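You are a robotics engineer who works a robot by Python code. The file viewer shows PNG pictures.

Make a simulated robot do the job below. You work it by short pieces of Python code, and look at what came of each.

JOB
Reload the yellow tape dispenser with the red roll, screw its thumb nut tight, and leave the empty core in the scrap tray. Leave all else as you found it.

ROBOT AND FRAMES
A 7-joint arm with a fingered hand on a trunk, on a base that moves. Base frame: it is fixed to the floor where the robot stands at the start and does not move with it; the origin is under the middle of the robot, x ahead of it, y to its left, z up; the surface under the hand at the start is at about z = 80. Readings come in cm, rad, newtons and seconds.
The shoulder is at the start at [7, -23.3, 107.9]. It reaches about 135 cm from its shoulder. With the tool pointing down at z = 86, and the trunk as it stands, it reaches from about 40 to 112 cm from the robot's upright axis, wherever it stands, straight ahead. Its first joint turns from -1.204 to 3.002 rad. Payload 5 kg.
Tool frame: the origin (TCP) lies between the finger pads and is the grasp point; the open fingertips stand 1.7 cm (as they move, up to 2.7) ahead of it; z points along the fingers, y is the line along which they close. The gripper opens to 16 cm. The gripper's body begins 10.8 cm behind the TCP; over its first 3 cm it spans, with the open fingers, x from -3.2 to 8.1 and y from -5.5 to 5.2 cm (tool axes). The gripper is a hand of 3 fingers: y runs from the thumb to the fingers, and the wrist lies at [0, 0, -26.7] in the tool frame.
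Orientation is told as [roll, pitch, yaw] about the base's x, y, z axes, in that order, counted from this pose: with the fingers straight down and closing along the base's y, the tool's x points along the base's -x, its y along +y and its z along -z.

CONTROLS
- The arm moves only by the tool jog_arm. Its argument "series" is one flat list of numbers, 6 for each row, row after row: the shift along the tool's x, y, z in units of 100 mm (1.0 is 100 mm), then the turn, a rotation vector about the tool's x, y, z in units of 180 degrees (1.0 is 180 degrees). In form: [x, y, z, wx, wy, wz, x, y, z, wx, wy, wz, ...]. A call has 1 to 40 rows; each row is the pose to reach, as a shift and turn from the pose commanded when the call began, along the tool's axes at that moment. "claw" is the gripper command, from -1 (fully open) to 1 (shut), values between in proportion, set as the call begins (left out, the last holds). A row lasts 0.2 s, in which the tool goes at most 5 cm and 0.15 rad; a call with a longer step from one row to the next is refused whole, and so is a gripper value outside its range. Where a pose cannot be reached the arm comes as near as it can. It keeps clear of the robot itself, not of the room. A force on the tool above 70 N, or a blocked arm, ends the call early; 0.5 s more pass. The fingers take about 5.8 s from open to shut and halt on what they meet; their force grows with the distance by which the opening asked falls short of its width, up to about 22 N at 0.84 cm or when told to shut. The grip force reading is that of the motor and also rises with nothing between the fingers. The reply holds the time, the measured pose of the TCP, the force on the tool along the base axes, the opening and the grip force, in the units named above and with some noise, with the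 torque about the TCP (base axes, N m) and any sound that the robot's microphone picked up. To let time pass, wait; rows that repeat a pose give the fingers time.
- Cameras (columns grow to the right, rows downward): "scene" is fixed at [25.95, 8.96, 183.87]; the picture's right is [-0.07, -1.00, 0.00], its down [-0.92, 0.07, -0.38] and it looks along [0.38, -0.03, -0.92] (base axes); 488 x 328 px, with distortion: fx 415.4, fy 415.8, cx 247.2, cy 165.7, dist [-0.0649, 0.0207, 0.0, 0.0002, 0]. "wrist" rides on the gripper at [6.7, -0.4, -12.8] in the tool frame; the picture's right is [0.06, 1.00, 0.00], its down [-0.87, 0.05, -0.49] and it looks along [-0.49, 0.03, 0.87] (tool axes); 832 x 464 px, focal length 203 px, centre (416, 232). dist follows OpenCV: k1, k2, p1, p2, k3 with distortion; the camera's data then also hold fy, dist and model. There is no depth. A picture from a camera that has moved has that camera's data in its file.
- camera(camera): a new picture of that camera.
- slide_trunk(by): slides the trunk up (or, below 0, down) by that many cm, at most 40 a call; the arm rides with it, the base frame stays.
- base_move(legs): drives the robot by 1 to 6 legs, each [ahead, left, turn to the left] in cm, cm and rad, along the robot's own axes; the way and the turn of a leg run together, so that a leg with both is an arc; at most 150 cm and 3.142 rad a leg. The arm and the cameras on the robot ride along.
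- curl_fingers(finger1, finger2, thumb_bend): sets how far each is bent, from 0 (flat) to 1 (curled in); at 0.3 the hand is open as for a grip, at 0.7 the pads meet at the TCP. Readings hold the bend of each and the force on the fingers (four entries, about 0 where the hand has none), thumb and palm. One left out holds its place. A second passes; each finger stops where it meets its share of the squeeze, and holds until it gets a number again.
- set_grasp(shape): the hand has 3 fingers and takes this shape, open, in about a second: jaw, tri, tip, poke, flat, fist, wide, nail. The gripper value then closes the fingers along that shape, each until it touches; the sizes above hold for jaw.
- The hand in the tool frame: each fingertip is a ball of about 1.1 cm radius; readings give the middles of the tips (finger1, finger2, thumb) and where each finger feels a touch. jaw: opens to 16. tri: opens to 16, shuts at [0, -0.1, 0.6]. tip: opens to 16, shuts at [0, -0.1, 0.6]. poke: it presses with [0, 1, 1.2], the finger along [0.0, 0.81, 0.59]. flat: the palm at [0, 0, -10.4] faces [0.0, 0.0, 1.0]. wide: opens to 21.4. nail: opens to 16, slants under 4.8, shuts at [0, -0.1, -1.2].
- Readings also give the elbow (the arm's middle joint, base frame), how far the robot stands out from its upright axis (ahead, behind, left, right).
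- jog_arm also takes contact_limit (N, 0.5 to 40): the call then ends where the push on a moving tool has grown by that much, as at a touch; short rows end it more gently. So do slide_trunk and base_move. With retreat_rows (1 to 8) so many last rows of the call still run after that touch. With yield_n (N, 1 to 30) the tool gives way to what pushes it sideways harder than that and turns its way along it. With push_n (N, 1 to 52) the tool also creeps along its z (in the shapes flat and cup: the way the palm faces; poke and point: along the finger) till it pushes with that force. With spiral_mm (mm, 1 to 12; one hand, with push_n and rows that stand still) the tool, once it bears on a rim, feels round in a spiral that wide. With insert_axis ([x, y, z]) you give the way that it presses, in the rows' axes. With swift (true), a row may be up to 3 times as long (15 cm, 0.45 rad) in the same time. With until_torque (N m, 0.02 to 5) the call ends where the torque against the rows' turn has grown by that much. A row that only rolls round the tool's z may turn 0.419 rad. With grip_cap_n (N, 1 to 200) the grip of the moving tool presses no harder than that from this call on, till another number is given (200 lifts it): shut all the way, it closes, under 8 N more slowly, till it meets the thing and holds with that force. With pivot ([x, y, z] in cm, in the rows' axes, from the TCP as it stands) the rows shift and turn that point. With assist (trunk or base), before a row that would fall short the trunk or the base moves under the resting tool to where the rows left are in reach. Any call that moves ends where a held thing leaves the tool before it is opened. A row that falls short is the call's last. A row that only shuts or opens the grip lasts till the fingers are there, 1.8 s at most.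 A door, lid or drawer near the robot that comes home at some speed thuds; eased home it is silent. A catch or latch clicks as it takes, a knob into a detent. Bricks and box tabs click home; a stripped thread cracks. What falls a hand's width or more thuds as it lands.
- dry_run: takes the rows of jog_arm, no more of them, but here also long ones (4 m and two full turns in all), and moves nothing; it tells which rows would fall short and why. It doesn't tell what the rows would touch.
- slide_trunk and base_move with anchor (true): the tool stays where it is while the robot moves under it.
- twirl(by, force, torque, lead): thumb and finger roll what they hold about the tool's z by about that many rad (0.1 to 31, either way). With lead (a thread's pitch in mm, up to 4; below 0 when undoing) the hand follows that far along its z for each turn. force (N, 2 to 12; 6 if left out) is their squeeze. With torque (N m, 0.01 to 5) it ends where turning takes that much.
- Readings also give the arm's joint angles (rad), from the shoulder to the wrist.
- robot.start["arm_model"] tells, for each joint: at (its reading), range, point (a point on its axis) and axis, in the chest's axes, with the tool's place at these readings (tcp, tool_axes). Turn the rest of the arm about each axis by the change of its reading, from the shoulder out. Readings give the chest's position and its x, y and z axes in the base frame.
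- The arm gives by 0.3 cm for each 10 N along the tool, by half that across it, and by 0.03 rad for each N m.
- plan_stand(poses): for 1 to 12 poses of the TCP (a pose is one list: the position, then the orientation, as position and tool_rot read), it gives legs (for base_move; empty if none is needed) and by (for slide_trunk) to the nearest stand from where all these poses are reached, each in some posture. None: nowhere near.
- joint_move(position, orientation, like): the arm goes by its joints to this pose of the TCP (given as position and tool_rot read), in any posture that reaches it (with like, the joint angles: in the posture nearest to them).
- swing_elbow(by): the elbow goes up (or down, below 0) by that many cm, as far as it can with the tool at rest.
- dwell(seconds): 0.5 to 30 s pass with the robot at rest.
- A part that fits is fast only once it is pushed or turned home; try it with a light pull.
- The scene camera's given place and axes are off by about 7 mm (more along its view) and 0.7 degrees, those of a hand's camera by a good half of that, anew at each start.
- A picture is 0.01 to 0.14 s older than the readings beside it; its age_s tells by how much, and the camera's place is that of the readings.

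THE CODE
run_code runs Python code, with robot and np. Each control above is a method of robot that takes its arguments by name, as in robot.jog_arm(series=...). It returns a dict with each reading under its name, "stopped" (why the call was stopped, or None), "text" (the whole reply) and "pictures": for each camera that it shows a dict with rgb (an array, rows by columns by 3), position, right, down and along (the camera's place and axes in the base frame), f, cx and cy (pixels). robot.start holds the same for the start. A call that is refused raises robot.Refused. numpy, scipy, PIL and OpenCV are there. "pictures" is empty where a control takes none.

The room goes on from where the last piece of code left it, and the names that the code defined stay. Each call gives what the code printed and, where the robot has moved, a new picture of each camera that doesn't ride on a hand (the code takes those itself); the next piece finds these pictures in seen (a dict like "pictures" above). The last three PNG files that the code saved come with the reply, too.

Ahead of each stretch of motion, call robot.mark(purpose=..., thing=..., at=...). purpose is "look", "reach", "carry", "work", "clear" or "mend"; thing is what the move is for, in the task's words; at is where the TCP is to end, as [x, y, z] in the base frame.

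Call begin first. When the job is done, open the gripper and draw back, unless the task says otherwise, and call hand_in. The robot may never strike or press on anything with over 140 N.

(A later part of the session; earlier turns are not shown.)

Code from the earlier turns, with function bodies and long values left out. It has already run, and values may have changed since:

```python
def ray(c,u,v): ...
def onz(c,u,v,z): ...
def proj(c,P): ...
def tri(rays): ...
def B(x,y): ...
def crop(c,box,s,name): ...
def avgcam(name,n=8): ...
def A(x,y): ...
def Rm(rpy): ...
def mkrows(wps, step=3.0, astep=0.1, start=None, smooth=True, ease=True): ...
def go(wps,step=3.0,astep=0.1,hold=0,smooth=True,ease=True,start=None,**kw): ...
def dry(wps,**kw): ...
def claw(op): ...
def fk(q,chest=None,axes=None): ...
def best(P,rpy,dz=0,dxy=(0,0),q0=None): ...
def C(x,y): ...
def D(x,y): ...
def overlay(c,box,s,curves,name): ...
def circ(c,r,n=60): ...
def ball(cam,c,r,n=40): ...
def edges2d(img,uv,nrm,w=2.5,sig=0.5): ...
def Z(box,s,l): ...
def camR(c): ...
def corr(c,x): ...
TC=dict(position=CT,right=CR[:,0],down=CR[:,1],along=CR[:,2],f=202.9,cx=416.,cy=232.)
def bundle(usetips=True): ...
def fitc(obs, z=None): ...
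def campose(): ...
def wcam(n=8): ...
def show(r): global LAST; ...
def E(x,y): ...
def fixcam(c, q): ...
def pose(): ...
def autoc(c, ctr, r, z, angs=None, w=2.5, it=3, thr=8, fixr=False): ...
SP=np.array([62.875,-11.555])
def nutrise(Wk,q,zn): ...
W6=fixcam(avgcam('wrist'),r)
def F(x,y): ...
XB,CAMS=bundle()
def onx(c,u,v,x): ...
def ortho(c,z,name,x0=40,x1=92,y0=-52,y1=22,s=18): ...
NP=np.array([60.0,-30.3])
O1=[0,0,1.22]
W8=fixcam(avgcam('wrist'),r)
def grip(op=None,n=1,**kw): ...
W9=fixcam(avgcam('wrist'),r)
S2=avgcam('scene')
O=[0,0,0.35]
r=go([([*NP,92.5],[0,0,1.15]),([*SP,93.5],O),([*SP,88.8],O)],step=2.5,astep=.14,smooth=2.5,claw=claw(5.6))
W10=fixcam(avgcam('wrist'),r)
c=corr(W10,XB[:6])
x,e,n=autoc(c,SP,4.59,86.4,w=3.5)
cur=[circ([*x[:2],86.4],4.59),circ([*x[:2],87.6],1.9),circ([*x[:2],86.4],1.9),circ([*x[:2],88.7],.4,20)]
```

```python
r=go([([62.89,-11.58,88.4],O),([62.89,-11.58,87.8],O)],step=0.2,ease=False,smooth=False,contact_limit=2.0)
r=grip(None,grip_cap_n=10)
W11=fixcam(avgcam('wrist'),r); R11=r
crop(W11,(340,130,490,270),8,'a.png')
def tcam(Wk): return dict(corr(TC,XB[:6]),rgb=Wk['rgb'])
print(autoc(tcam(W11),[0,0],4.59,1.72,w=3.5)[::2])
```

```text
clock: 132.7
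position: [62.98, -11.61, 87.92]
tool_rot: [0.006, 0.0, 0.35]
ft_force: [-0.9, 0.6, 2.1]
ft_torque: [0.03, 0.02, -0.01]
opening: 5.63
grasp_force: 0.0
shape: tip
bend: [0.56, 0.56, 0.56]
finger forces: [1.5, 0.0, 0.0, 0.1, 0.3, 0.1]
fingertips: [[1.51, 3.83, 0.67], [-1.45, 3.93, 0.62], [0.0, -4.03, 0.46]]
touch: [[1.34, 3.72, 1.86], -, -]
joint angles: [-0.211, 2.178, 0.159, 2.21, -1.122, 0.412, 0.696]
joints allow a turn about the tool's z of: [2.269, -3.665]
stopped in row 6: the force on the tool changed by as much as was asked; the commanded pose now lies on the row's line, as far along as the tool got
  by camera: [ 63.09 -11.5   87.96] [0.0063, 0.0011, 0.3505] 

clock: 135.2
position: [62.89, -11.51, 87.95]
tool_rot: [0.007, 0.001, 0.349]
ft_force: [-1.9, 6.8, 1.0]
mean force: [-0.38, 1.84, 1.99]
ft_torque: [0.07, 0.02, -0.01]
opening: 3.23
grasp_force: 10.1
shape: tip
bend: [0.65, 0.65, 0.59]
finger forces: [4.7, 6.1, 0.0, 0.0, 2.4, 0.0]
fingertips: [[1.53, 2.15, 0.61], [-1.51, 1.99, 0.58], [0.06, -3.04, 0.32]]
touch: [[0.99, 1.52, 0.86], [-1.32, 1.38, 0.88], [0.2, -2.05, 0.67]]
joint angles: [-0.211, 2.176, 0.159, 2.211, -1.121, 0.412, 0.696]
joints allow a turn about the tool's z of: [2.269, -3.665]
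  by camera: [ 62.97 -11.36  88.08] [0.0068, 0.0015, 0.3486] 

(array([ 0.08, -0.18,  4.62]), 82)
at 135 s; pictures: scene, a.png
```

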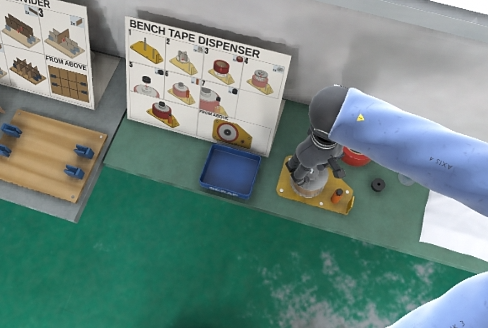

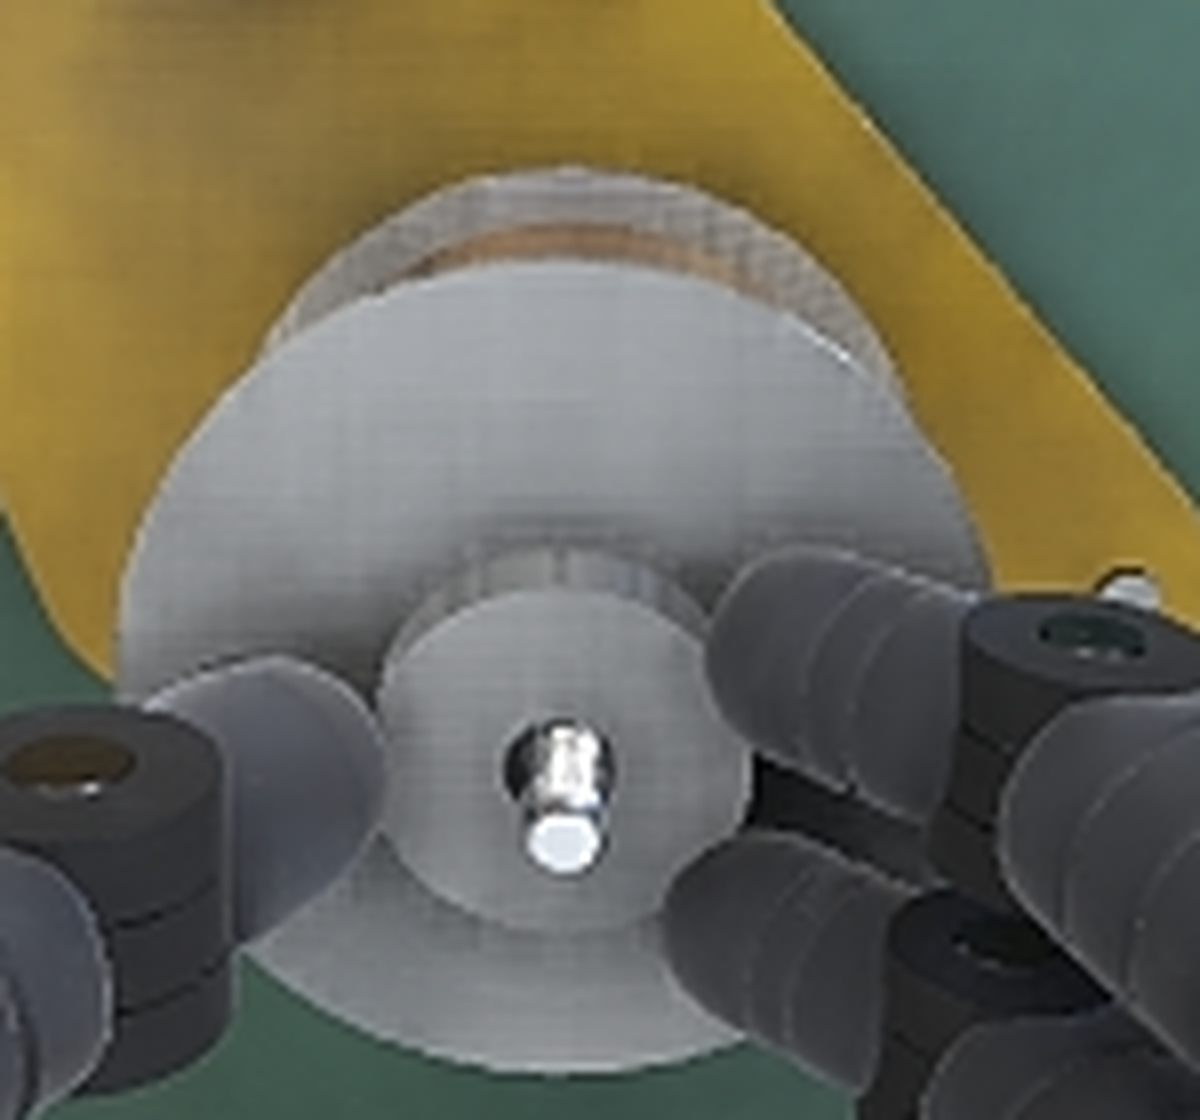

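```python
DP=np.array([51.0,-32.3])
robot.mark(purpose='carry',thing='retaining disc of the tape dispenser',at=[*DP,82.2])
def rel(rows,**kw):
    # rows in cm / rad along the tool's axes
    a=np.array([list(x)+[0]*(6-len(x)) for x in rows],float); a[:,:3]/=10; a[:,3:]/=np.pi
    r=robot.jog_arm(series=[float(x) for x in a.ravel()],**kw); show(r); return r
r=rel([[0,.2,0],[0,.25,-.3],[0,.25,-.8],[0,.25,-1.4],[0,.25,-1.9]])
W12=fixcam(avgcam('wrist'),r); R12=r
crop(W12,(340,130,490,270),8,'a.png')
print(autoc(tcam(W12),[0,-.2],4.59,1.72,w=3.5)[::2])
```

```text
clock: 136.5
position: [62.73, -11.64, 89.75]
tool_rot: [0.004, -0.002, 0.345]
ft_force: [0.5, 0.4, -0.5]
ft_torque: [-0.03, -0.02, 0.0]
opening: 2.21
grasp_force: 0.1
shape: tip
bend: [0.7, 0.7, 0.62]
finger forces: [0.0, 0.1, 0.1, 0.0, 0.0, 0.0]
fingertips: [[1.5, 1.1, 0.48], [-1.52, 1.17, 0.36], [-0.02, -2.56, 0.3]]
joint angles: [-0.182, 2.189, 0.164, 2.21, -1.138, 0.443, 0.695]
joints allow a turn about the tool's z of: [2.269, -3.665]
stopped in row 5: the held thing left the tool; the commanded pose is now the measured one
  by camera: [ 62.79 -11.49  89.88] [0.0047, -0.0001, 0.3501] 

(array([0.41, 0.03, 4.42]), 42)
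at 137 s; pictures: scene, a.png
```

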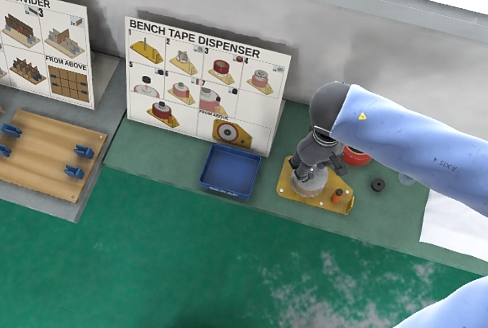

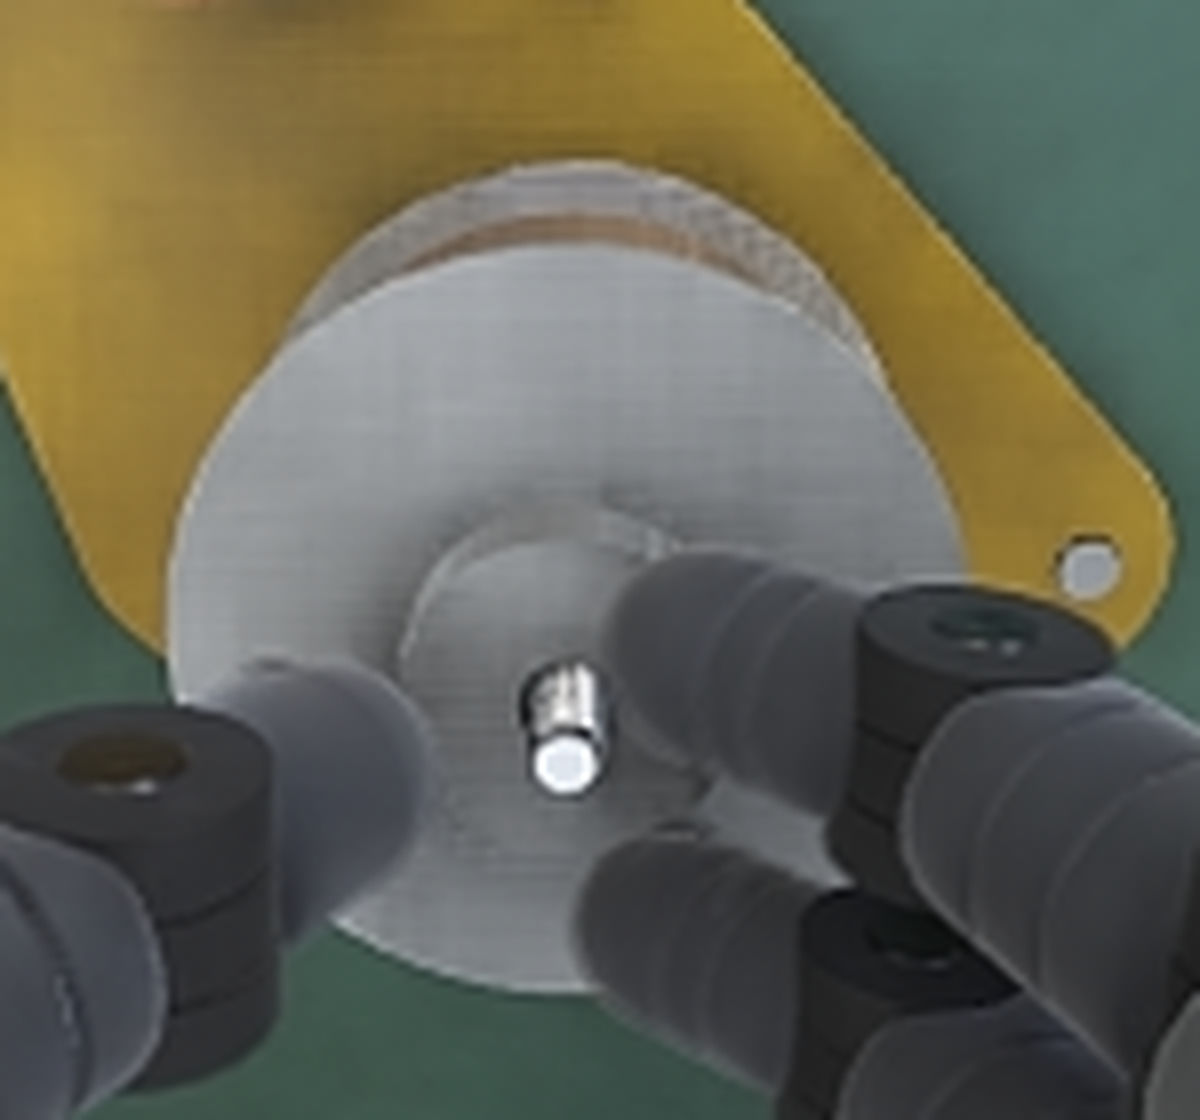

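```python
robot.mark(purpose='mend',thing='retaining disc of the tape dispenser',at=[*SP,87.5])
show(robot.set_grasp(shape='nail'))
r=go([([*SP,89.3],O)],step=0.1,ease=False,claw=claw(4.7),contact_limit=3)
W13=fixcam(avgcam('wrist'),r); R13=r
crop(W13,(230,120,610,310),4,'a.png')
```

```text
clock: 137.8
position: [62.76, -11.66, 89.75]
tool_rot: [0.005, 0.001, 0.348]
ft_force: [0.6, 0.2, -0.3]
ft_torque: [0.01, 0.03, -0.01]
opening: 15.96
grasp_force: 0.1
shape: nail
bend: [0.32, 0.32, 0.32]
finger forces: [0.1, 0.1, 0.0, 0.0, 0.0, 0.0]
fingertips: [[1.57, 8.69, 0.79], [-1.41, 8.48, 0.83], [-0.02, -8.93, 0.67]]
joint angles: [-0.182, 2.189, 0.162, 2.208, -1.138, 0.443, 0.693]
  by camera: [ 62.82 -11.5   89.87] [0.0042, 0.0003, 0.3504] 

clock: 139.5
position: [62.78, -11.34, 89.26]
tool_rot: [0.004, 0.002, 0.349]
ft_force: [-0.6, 1.1, -0.7]
ft_torque: [0.02, -0.01, -0.01]
opening: 6.83
grasp_force: 0.1
shape: nail
bend: [0.6, 0.59, 0.49]
finger forces: [0.0, 0.1, 0.0, 0.0, 0.0, 0.0]
fingertips: [[1.51, 3.62, -0.85], [-1.53, 3.72, -0.54], [-0.01, -5.2, 0.5]]
joint angles: [-0.194, 2.189, 0.166, 2.21, -1.133, 0.435, 0.7]
joints allow a turn about the tool's z of: [2.269, -3.665]
  by camera: [ 62.98 -11.33  89.28] [0.0053, 0.0002, 0.3495]
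at 140 s; pictures: scene, a.png
```

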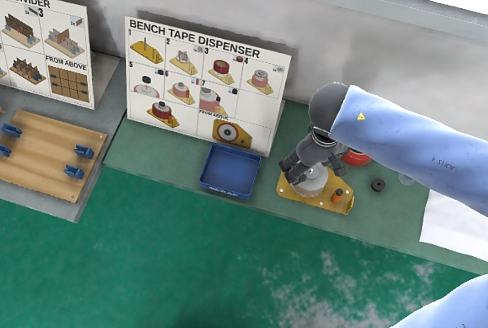

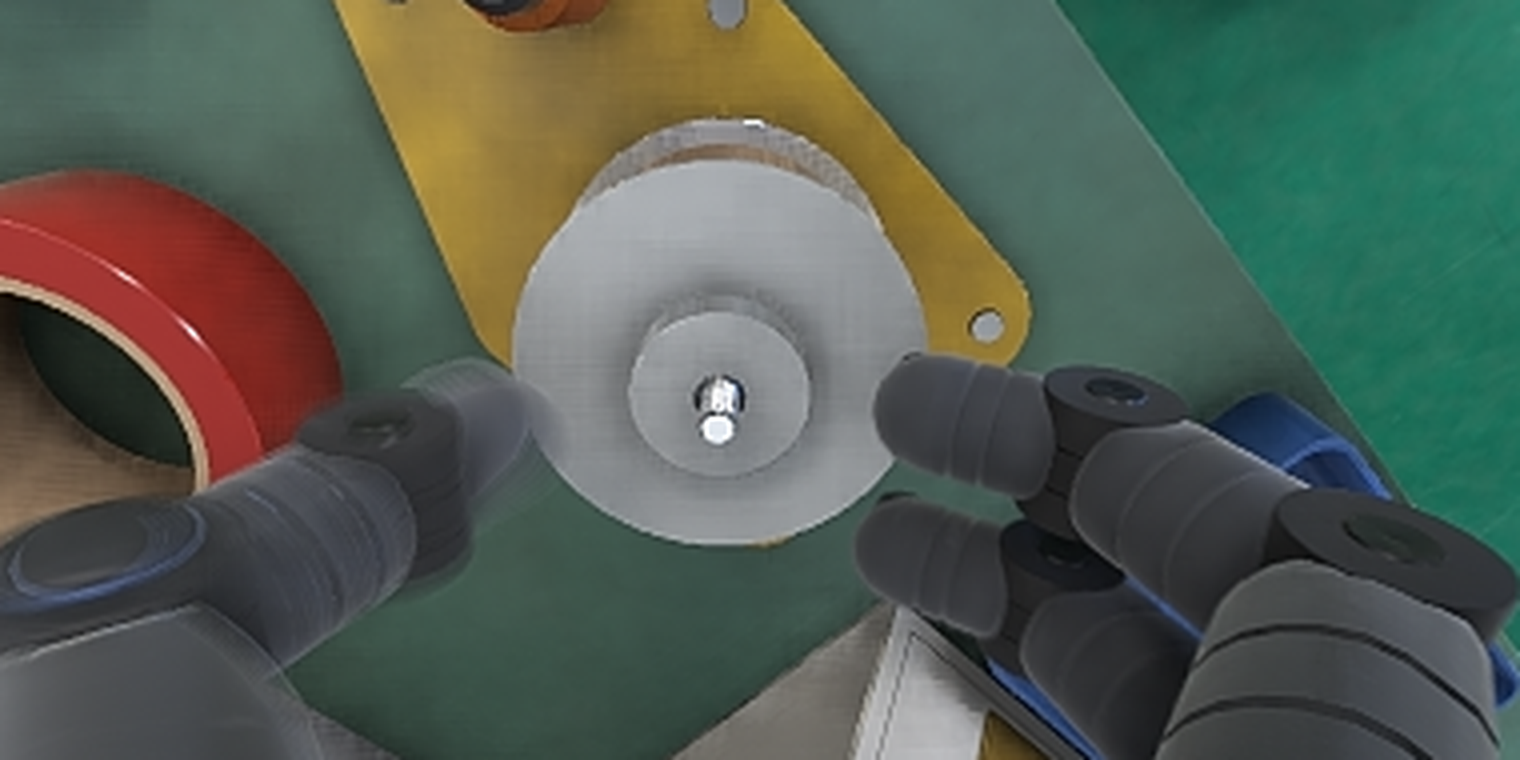

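```python
W13=fixcam(avgcam('wrist'),r)
crop(W13,(230,120,610,310),4,'a.png'); crop(W13,(340,180,490,280),10,'b.png')
print(autoc(tcam(W13),[0,-.2],4.59,3.0,w=3.5)[::2])
```

```text
(array([ 0.05, -0.22,  4.6 ]), 91)
at 140 s; pictures: a.png, b.png
```

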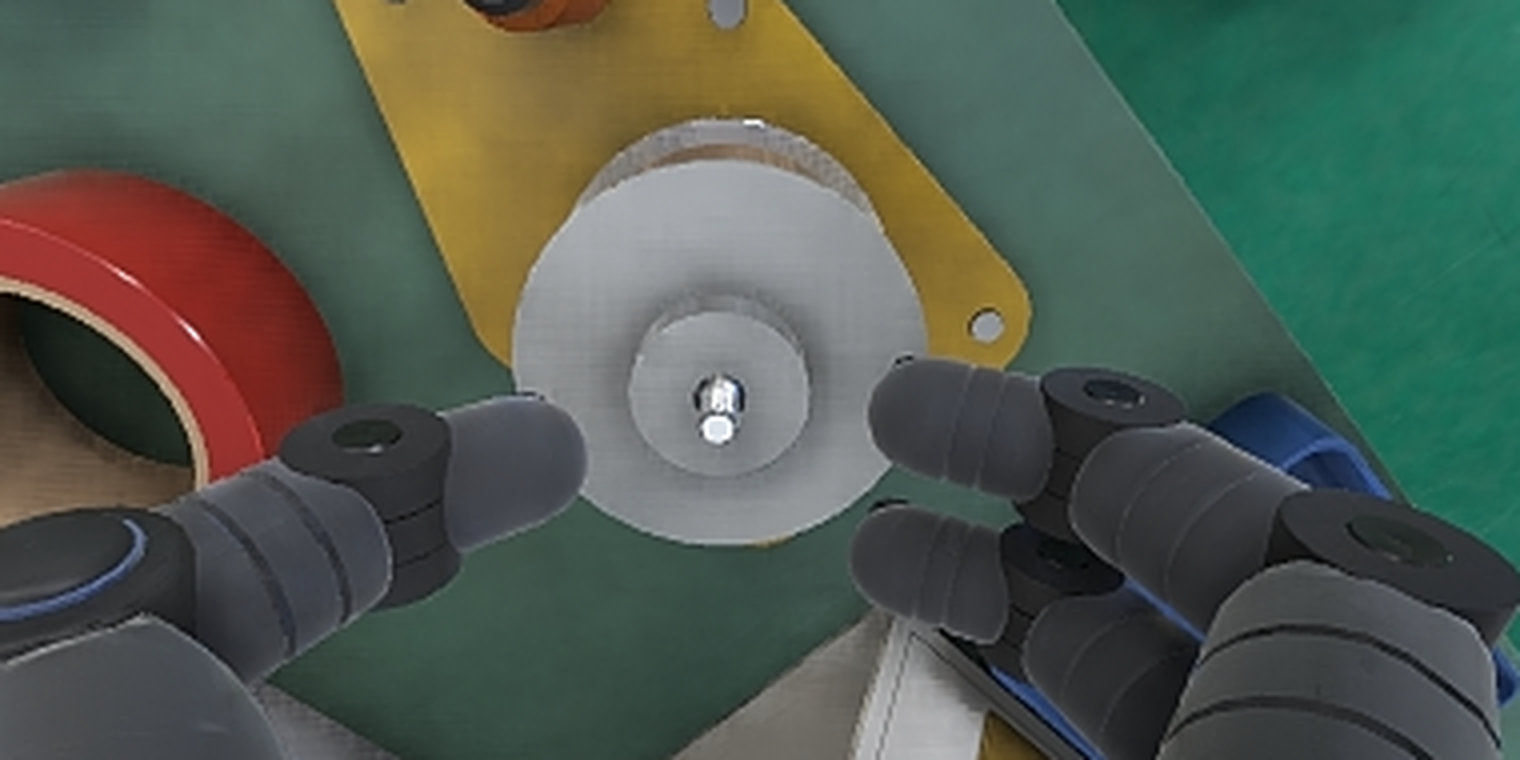

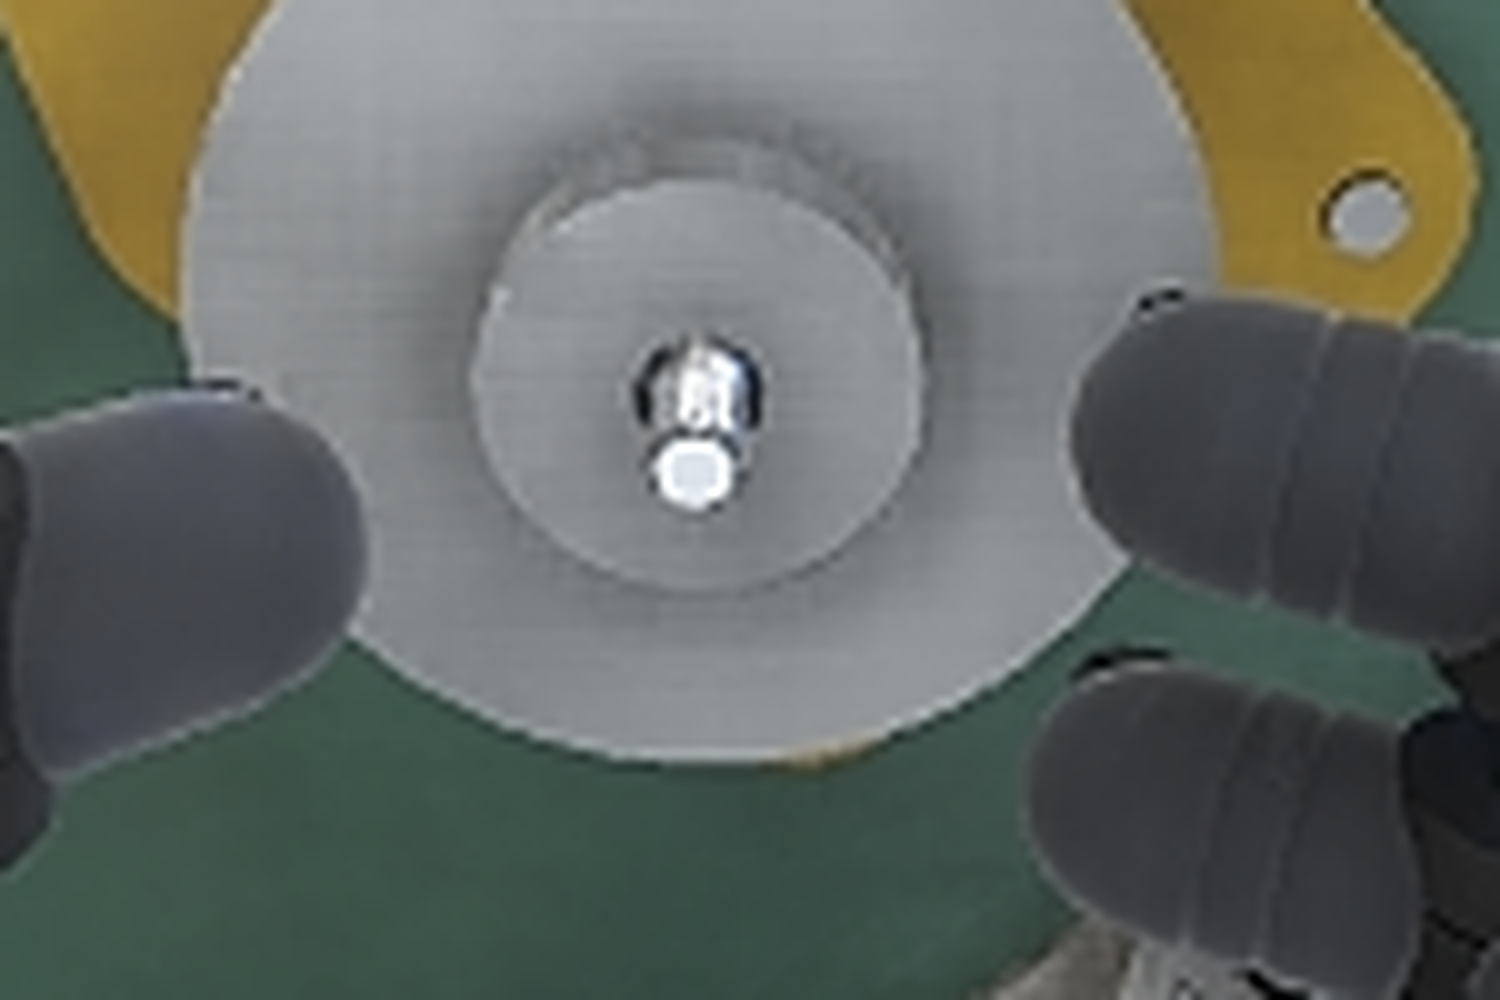

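```python
P_,R_=pose(); tgt=P_+R_@[0.05,-0.3,3.0]; print(tgt)
r=go([([*tgt[:2],87.2],O),([*tgt[:2],85.9],O)],step=0.3,ease=False,smooth=False,contact_limit=2.5)
W14=fixcam(avgcam('wrist'),r); R14=r
crop(W14,(320,140,520,290),7,'a.png')
```

```text
[ 62.93 -11.62  86.27]
clock: 143.2
position: [63.14, -11.72, 86.06]
tool_rot: [-0.003, -0.002, 0.349]
ft_force: [0.0, 0.2, 0.7]
ft_torque: [0.02, 0.01, 0.0]
opening: 4.79
grasp_force: 0.1
shape: nail
bend: [0.63, 0.62, 0.47]
finger forces: [1.1, 0.2, 0.0, 0.0, 0.0, 0.0]
fingertips: [[1.43, 3.33, -1.19], [-1.49, 3.44, -1.19], [0.0, -3.5, -1.37]]
touch: [[1.51, 2.8, -0.11], -, -]
joint angles: [-0.237, 2.168, 0.152, 2.218, -1.108, 0.368, 0.703]
joints allow a turn about the tool's z of: [2.269, -3.665]
stopped in row 12: the force on the tool changed by as much as was asked; the commanded pose now lies on the row's line, as far along as the tool got
  by camera: [ 62.97 -11.85  86.16] [-0.0048, -0.0003, 0.3474]
at 143 s; pictures: scene, a.png
```

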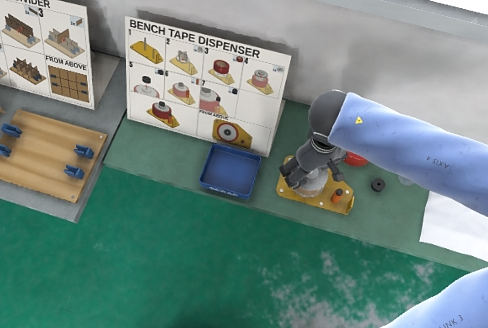

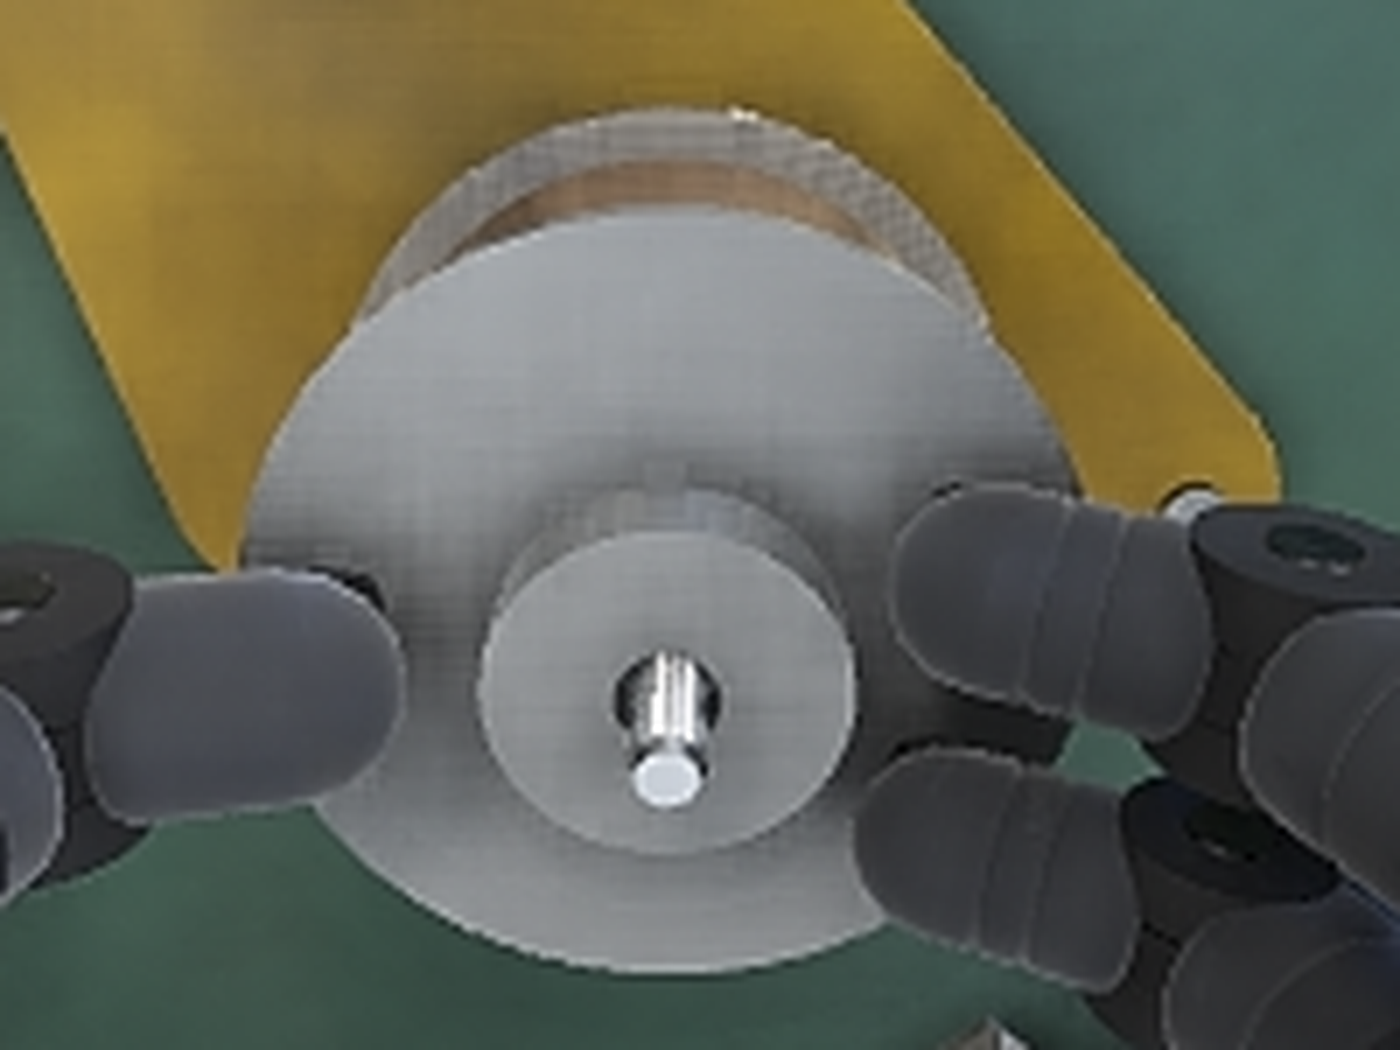

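```python
x=autoc(tcam(W14),[0,.2],4.59,-0.1,w=3.5)[0]; print(x, autoc(tcam(W14),[0,.2],1.9,-1.2,w=3.5,thr=4)[::2])
r=rel([[x[0]*.7,0,0]]*3,claw=1.0,grip_cap_n=8,push_n=3)
W15=fixcam(avgcam('wrist'),r); R15=r
crop(W15,(320,140,520,290),7,'a.png')
print(autoc(tcam(W15),[0,.2],4.59,-0.1,w=3.5)[::2])
```

```text
[-0.06  0.29  4.64] (array([-0.08,  0.27,  1.92]), 118)
clock: 145.2
position: [62.85, -11.84, 86.07]
tool_rot: [-0.003, -0.002, 0.349]
ft_force: [-0.8, 3.2, 3.3]
mean force: [-0.84, 3.23, 2.82]
ft_torque: [-0.01, 0.03, -0.01]
opening: 2.94
grasp_force: 7.8
shape: nail
bend: [0.68, 0.69, 0.53]
finger forces: [6.0, 3.4, 0.0, 0.0, 4.6, 0.0]
fingertips: [[1.52, 2.5, -1.16], [-1.46, 2.43, -1.12], [0.07, -2.66, -1.4]]
touch: [[1.06, 1.88, -0.49], [-1.09, 1.68, -0.89], [0.04, -1.66, -1.18]]
joint angles: [-0.237, 2.168, 0.152, 2.218, -1.108, 0.368, 0.703]
joints allow a turn about the tool's z of: [2.269, -3.665]
  by camera: [ 63.05 -11.89  85.96] [-0.0044, -0.0016, 0.3496] 

(array([-0.12,  0.17,  4.67]), 81)
at 145 s; pictures: scene, a.png
```

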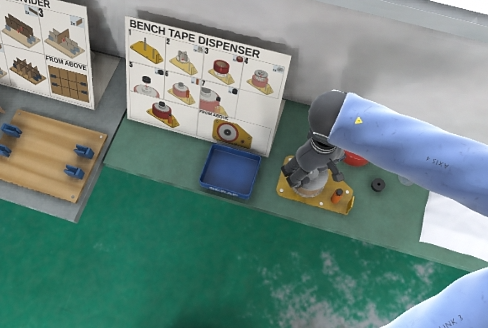

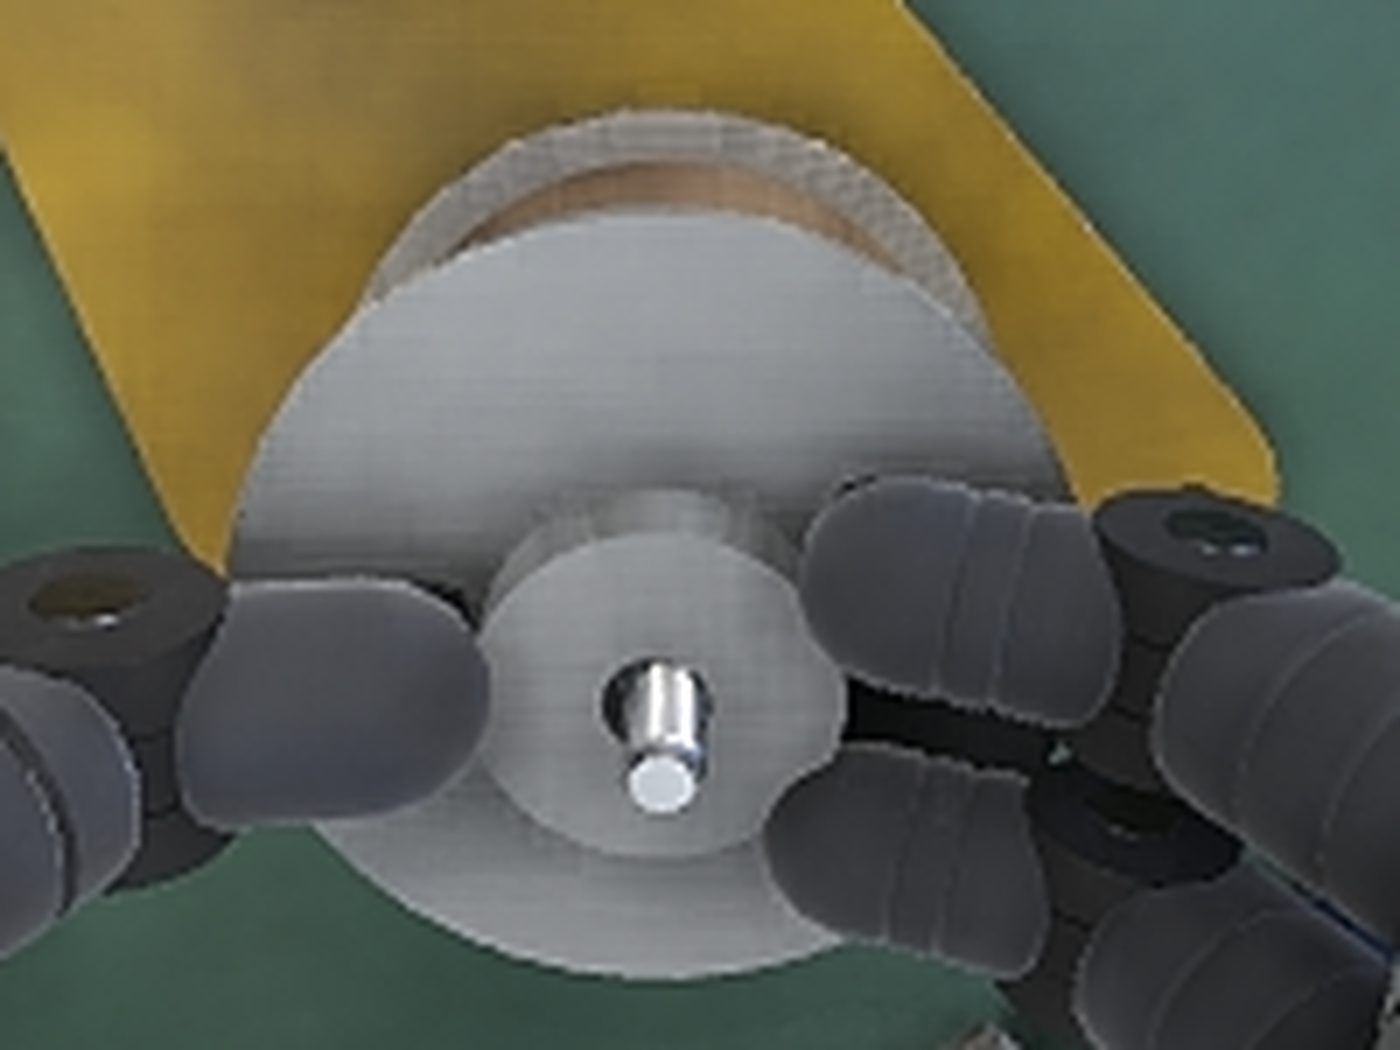

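```python
robot.mark(purpose='carry',thing='retaining disc of the tape dispenser',at=[*DP,80.4])
r=rel([[0,.14,-.05],[0,.16,-.25],[0,.16,-.6],[0,.16,-1.1],[0,.16,-1.6]])
W16=fixcam(avgcam('wrist'),r); R16=r
crop(W16,(320,140,520,290),7,'a.png')
print(autoc(tcam(W16),[0,.2],4.59,-0.1,w=3.5)[::2])
```

```text
clock: 146.4
position: [62.93, -11.75, 87.45]
tool_rot: [-0.006, -0.003, 0.348]
ft_force: [0.2, 0.3, -0.6]
ft_torque: [0.04, -0.02, 0.03]
opening: 2.81
grasp_force: 5.9
shape: nail
bend: [0.69, 0.69, 0.53]
finger forces: [2.7, 2.3, 0.0, 0.0, 4.9, 0.0]
fingertips: [[1.46, 2.4, -1.19], [-1.46, 2.43, -1.12], [-0.02, -2.69, -1.31]]
touch: [[0.89, 1.7, -0.85], [-1.08, 1.58, -1.02], [0.02, -1.64, -1.22]]
joint angles: [-0.215, 2.176, 0.157, 2.218, -1.121, 0.393, 0.703]
joints allow a turn about the tool's z of: [2.269, -3.665]
  by camera: [ 63.01 -11.63  87.62] [-0.0049, -0.0035, 0.3487] 

(array([-0.12,  0.16,  4.7 ]), 75)
at 146 s; pictures: scene, a.png
```

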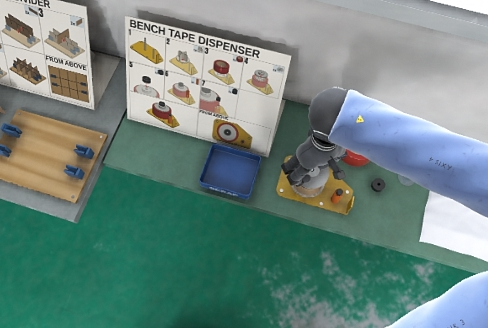

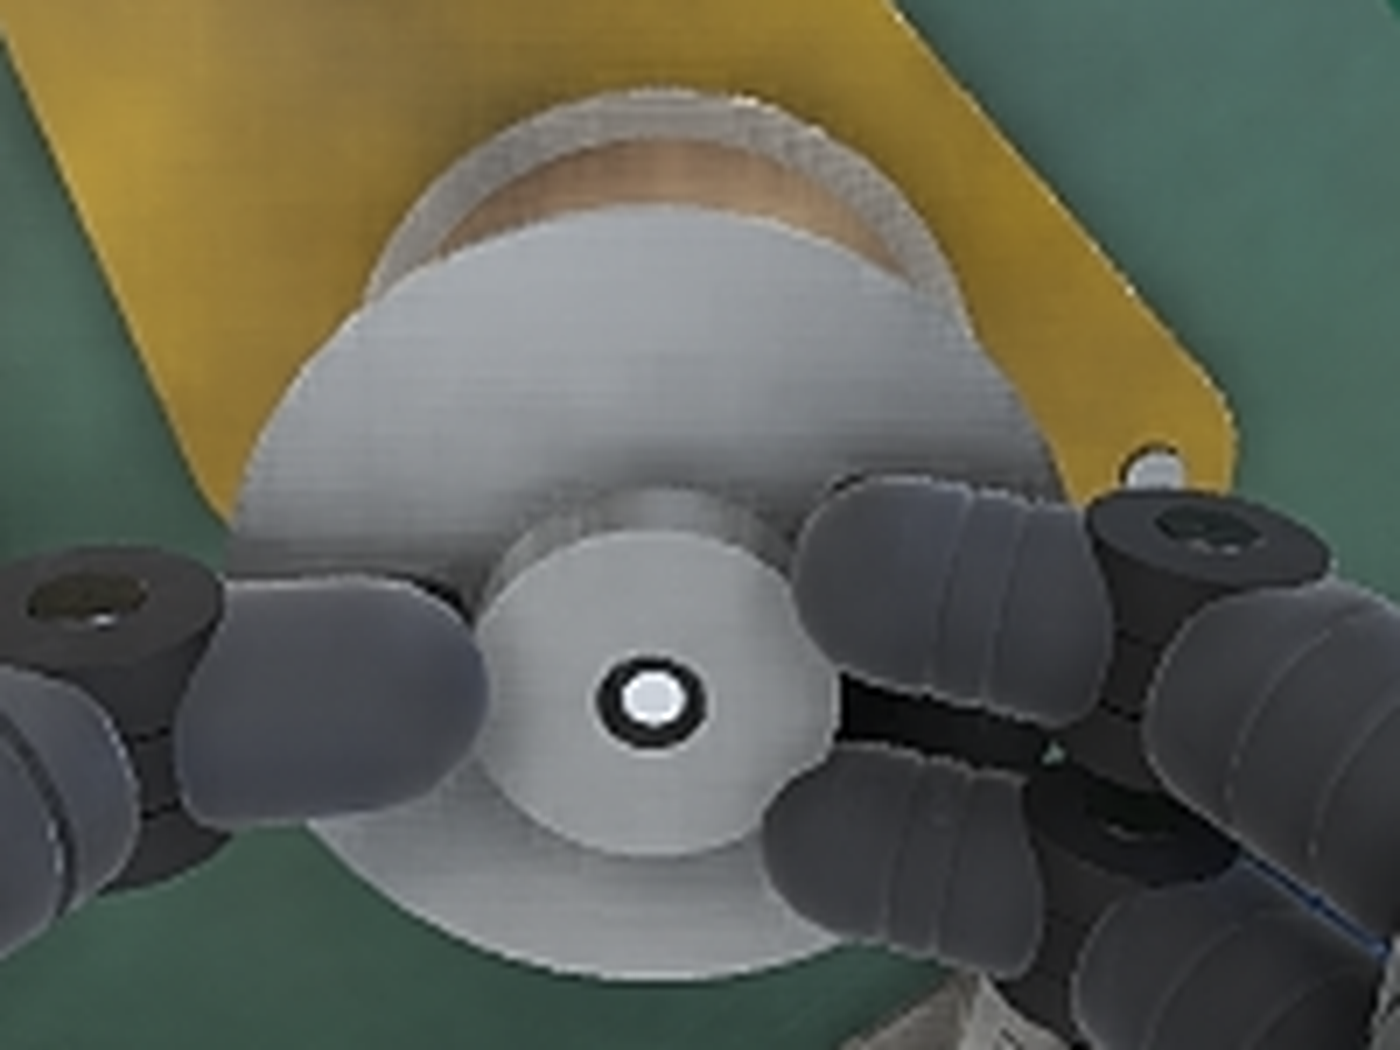

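```python
P_,R_=pose(); DISCUP=(P_.copy(),R_.copy())
r=go([([*P_[:2],92.5],O),([*DP,91.5],O),([*DP,82.3],O)],step=1.6,smooth=2.0,grip_cap_n=10)
W17=fixcam(avgcam('wrist'),r); R17=r
crop(W17,(0,0,832,464),1.8,'b.png')
if not r['stopped']:
    r=go([([*DP,79.9],O)],step=0.25,ease=False,contact_limit=2.5)
    W18=fixcam(avgcam('wrist'),r); R18=r
    crop(W18,(320,140,520,290),7,'a.png')
S3=avgcam('scene'); crop(S3,(270,140,370,220),12,'c.png')
```

```text
clock: 151.7
position: [51.04, -32.24, 82.19]
tool_rot: [0.001, 0.006, 0.347]
ft_force: [0.0, -0.5, -0.7]
ft_torque: [-0.02, 0.01, 0.01]
opening: 2.81
grasp_force: 6.5
shape: nail
bend: [0.69, 0.69, 0.53]
finger forces: [3.1, 2.6, 0.0, 0.0, 5.2, 0.0]
fingertips: [[1.46, 2.4, -1.19], [-1.46, 2.43, -1.12], [-0.02, -2.69, -1.31]]
touch: [[0.89, 1.69, -0.84], [-1.04, 1.63, -0.89], [0.05, -1.74, -1.18]]
joint angles: [0.428, 2.126, -0.66, 2.21, -1.141, 0.298, 0.257]
joints allow a turn about the tool's z of: [2.793, -3.316]
  by camera: [ 51.04 -32.13  82.19] [-0.0028, 0.0044, 0.3484] 

clock: 154.3
position: [50.96, -32.32, 80.3]
tool_rot: [-0.001, -0.002, 0.355]
ft_force: [-0.4, -0.5, -0.6]
ft_torque: [-0.01, 0.01, 0.0]
opening: 2.83
grasp_force: 7.8
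shape: nail
bend: [0.69, 0.69, 0.53]
finger forces: [3.9, 3.1, 0.1, 0.0, 6.2, 0.0]
fingertips: [[1.46, 2.4, -1.19], [-1.46, 2.43, -1.12], [0.03, -2.64, -1.39]]
touch: [[0.87, 1.71, -0.72], [-0.98, 1.63, -0.96], [0.11, -1.7, -1.19]]
joint angles: [0.431, 2.11, -0.696, 2.213, -1.117, 0.26, 0.248]
joints allow a turn about the tool's z of: [2.793, -3.316]
stopped in row 10: the force on the tool changed by as much as was asked; the commanded pose now lies on the row's line, as far along as the tool got
  by camera: [ 51.04 -32.35  80.37] [-0.0032, -0.0028, 0.3578]
at 154 s; pictures: scene, b.png, a.png, c.png
```

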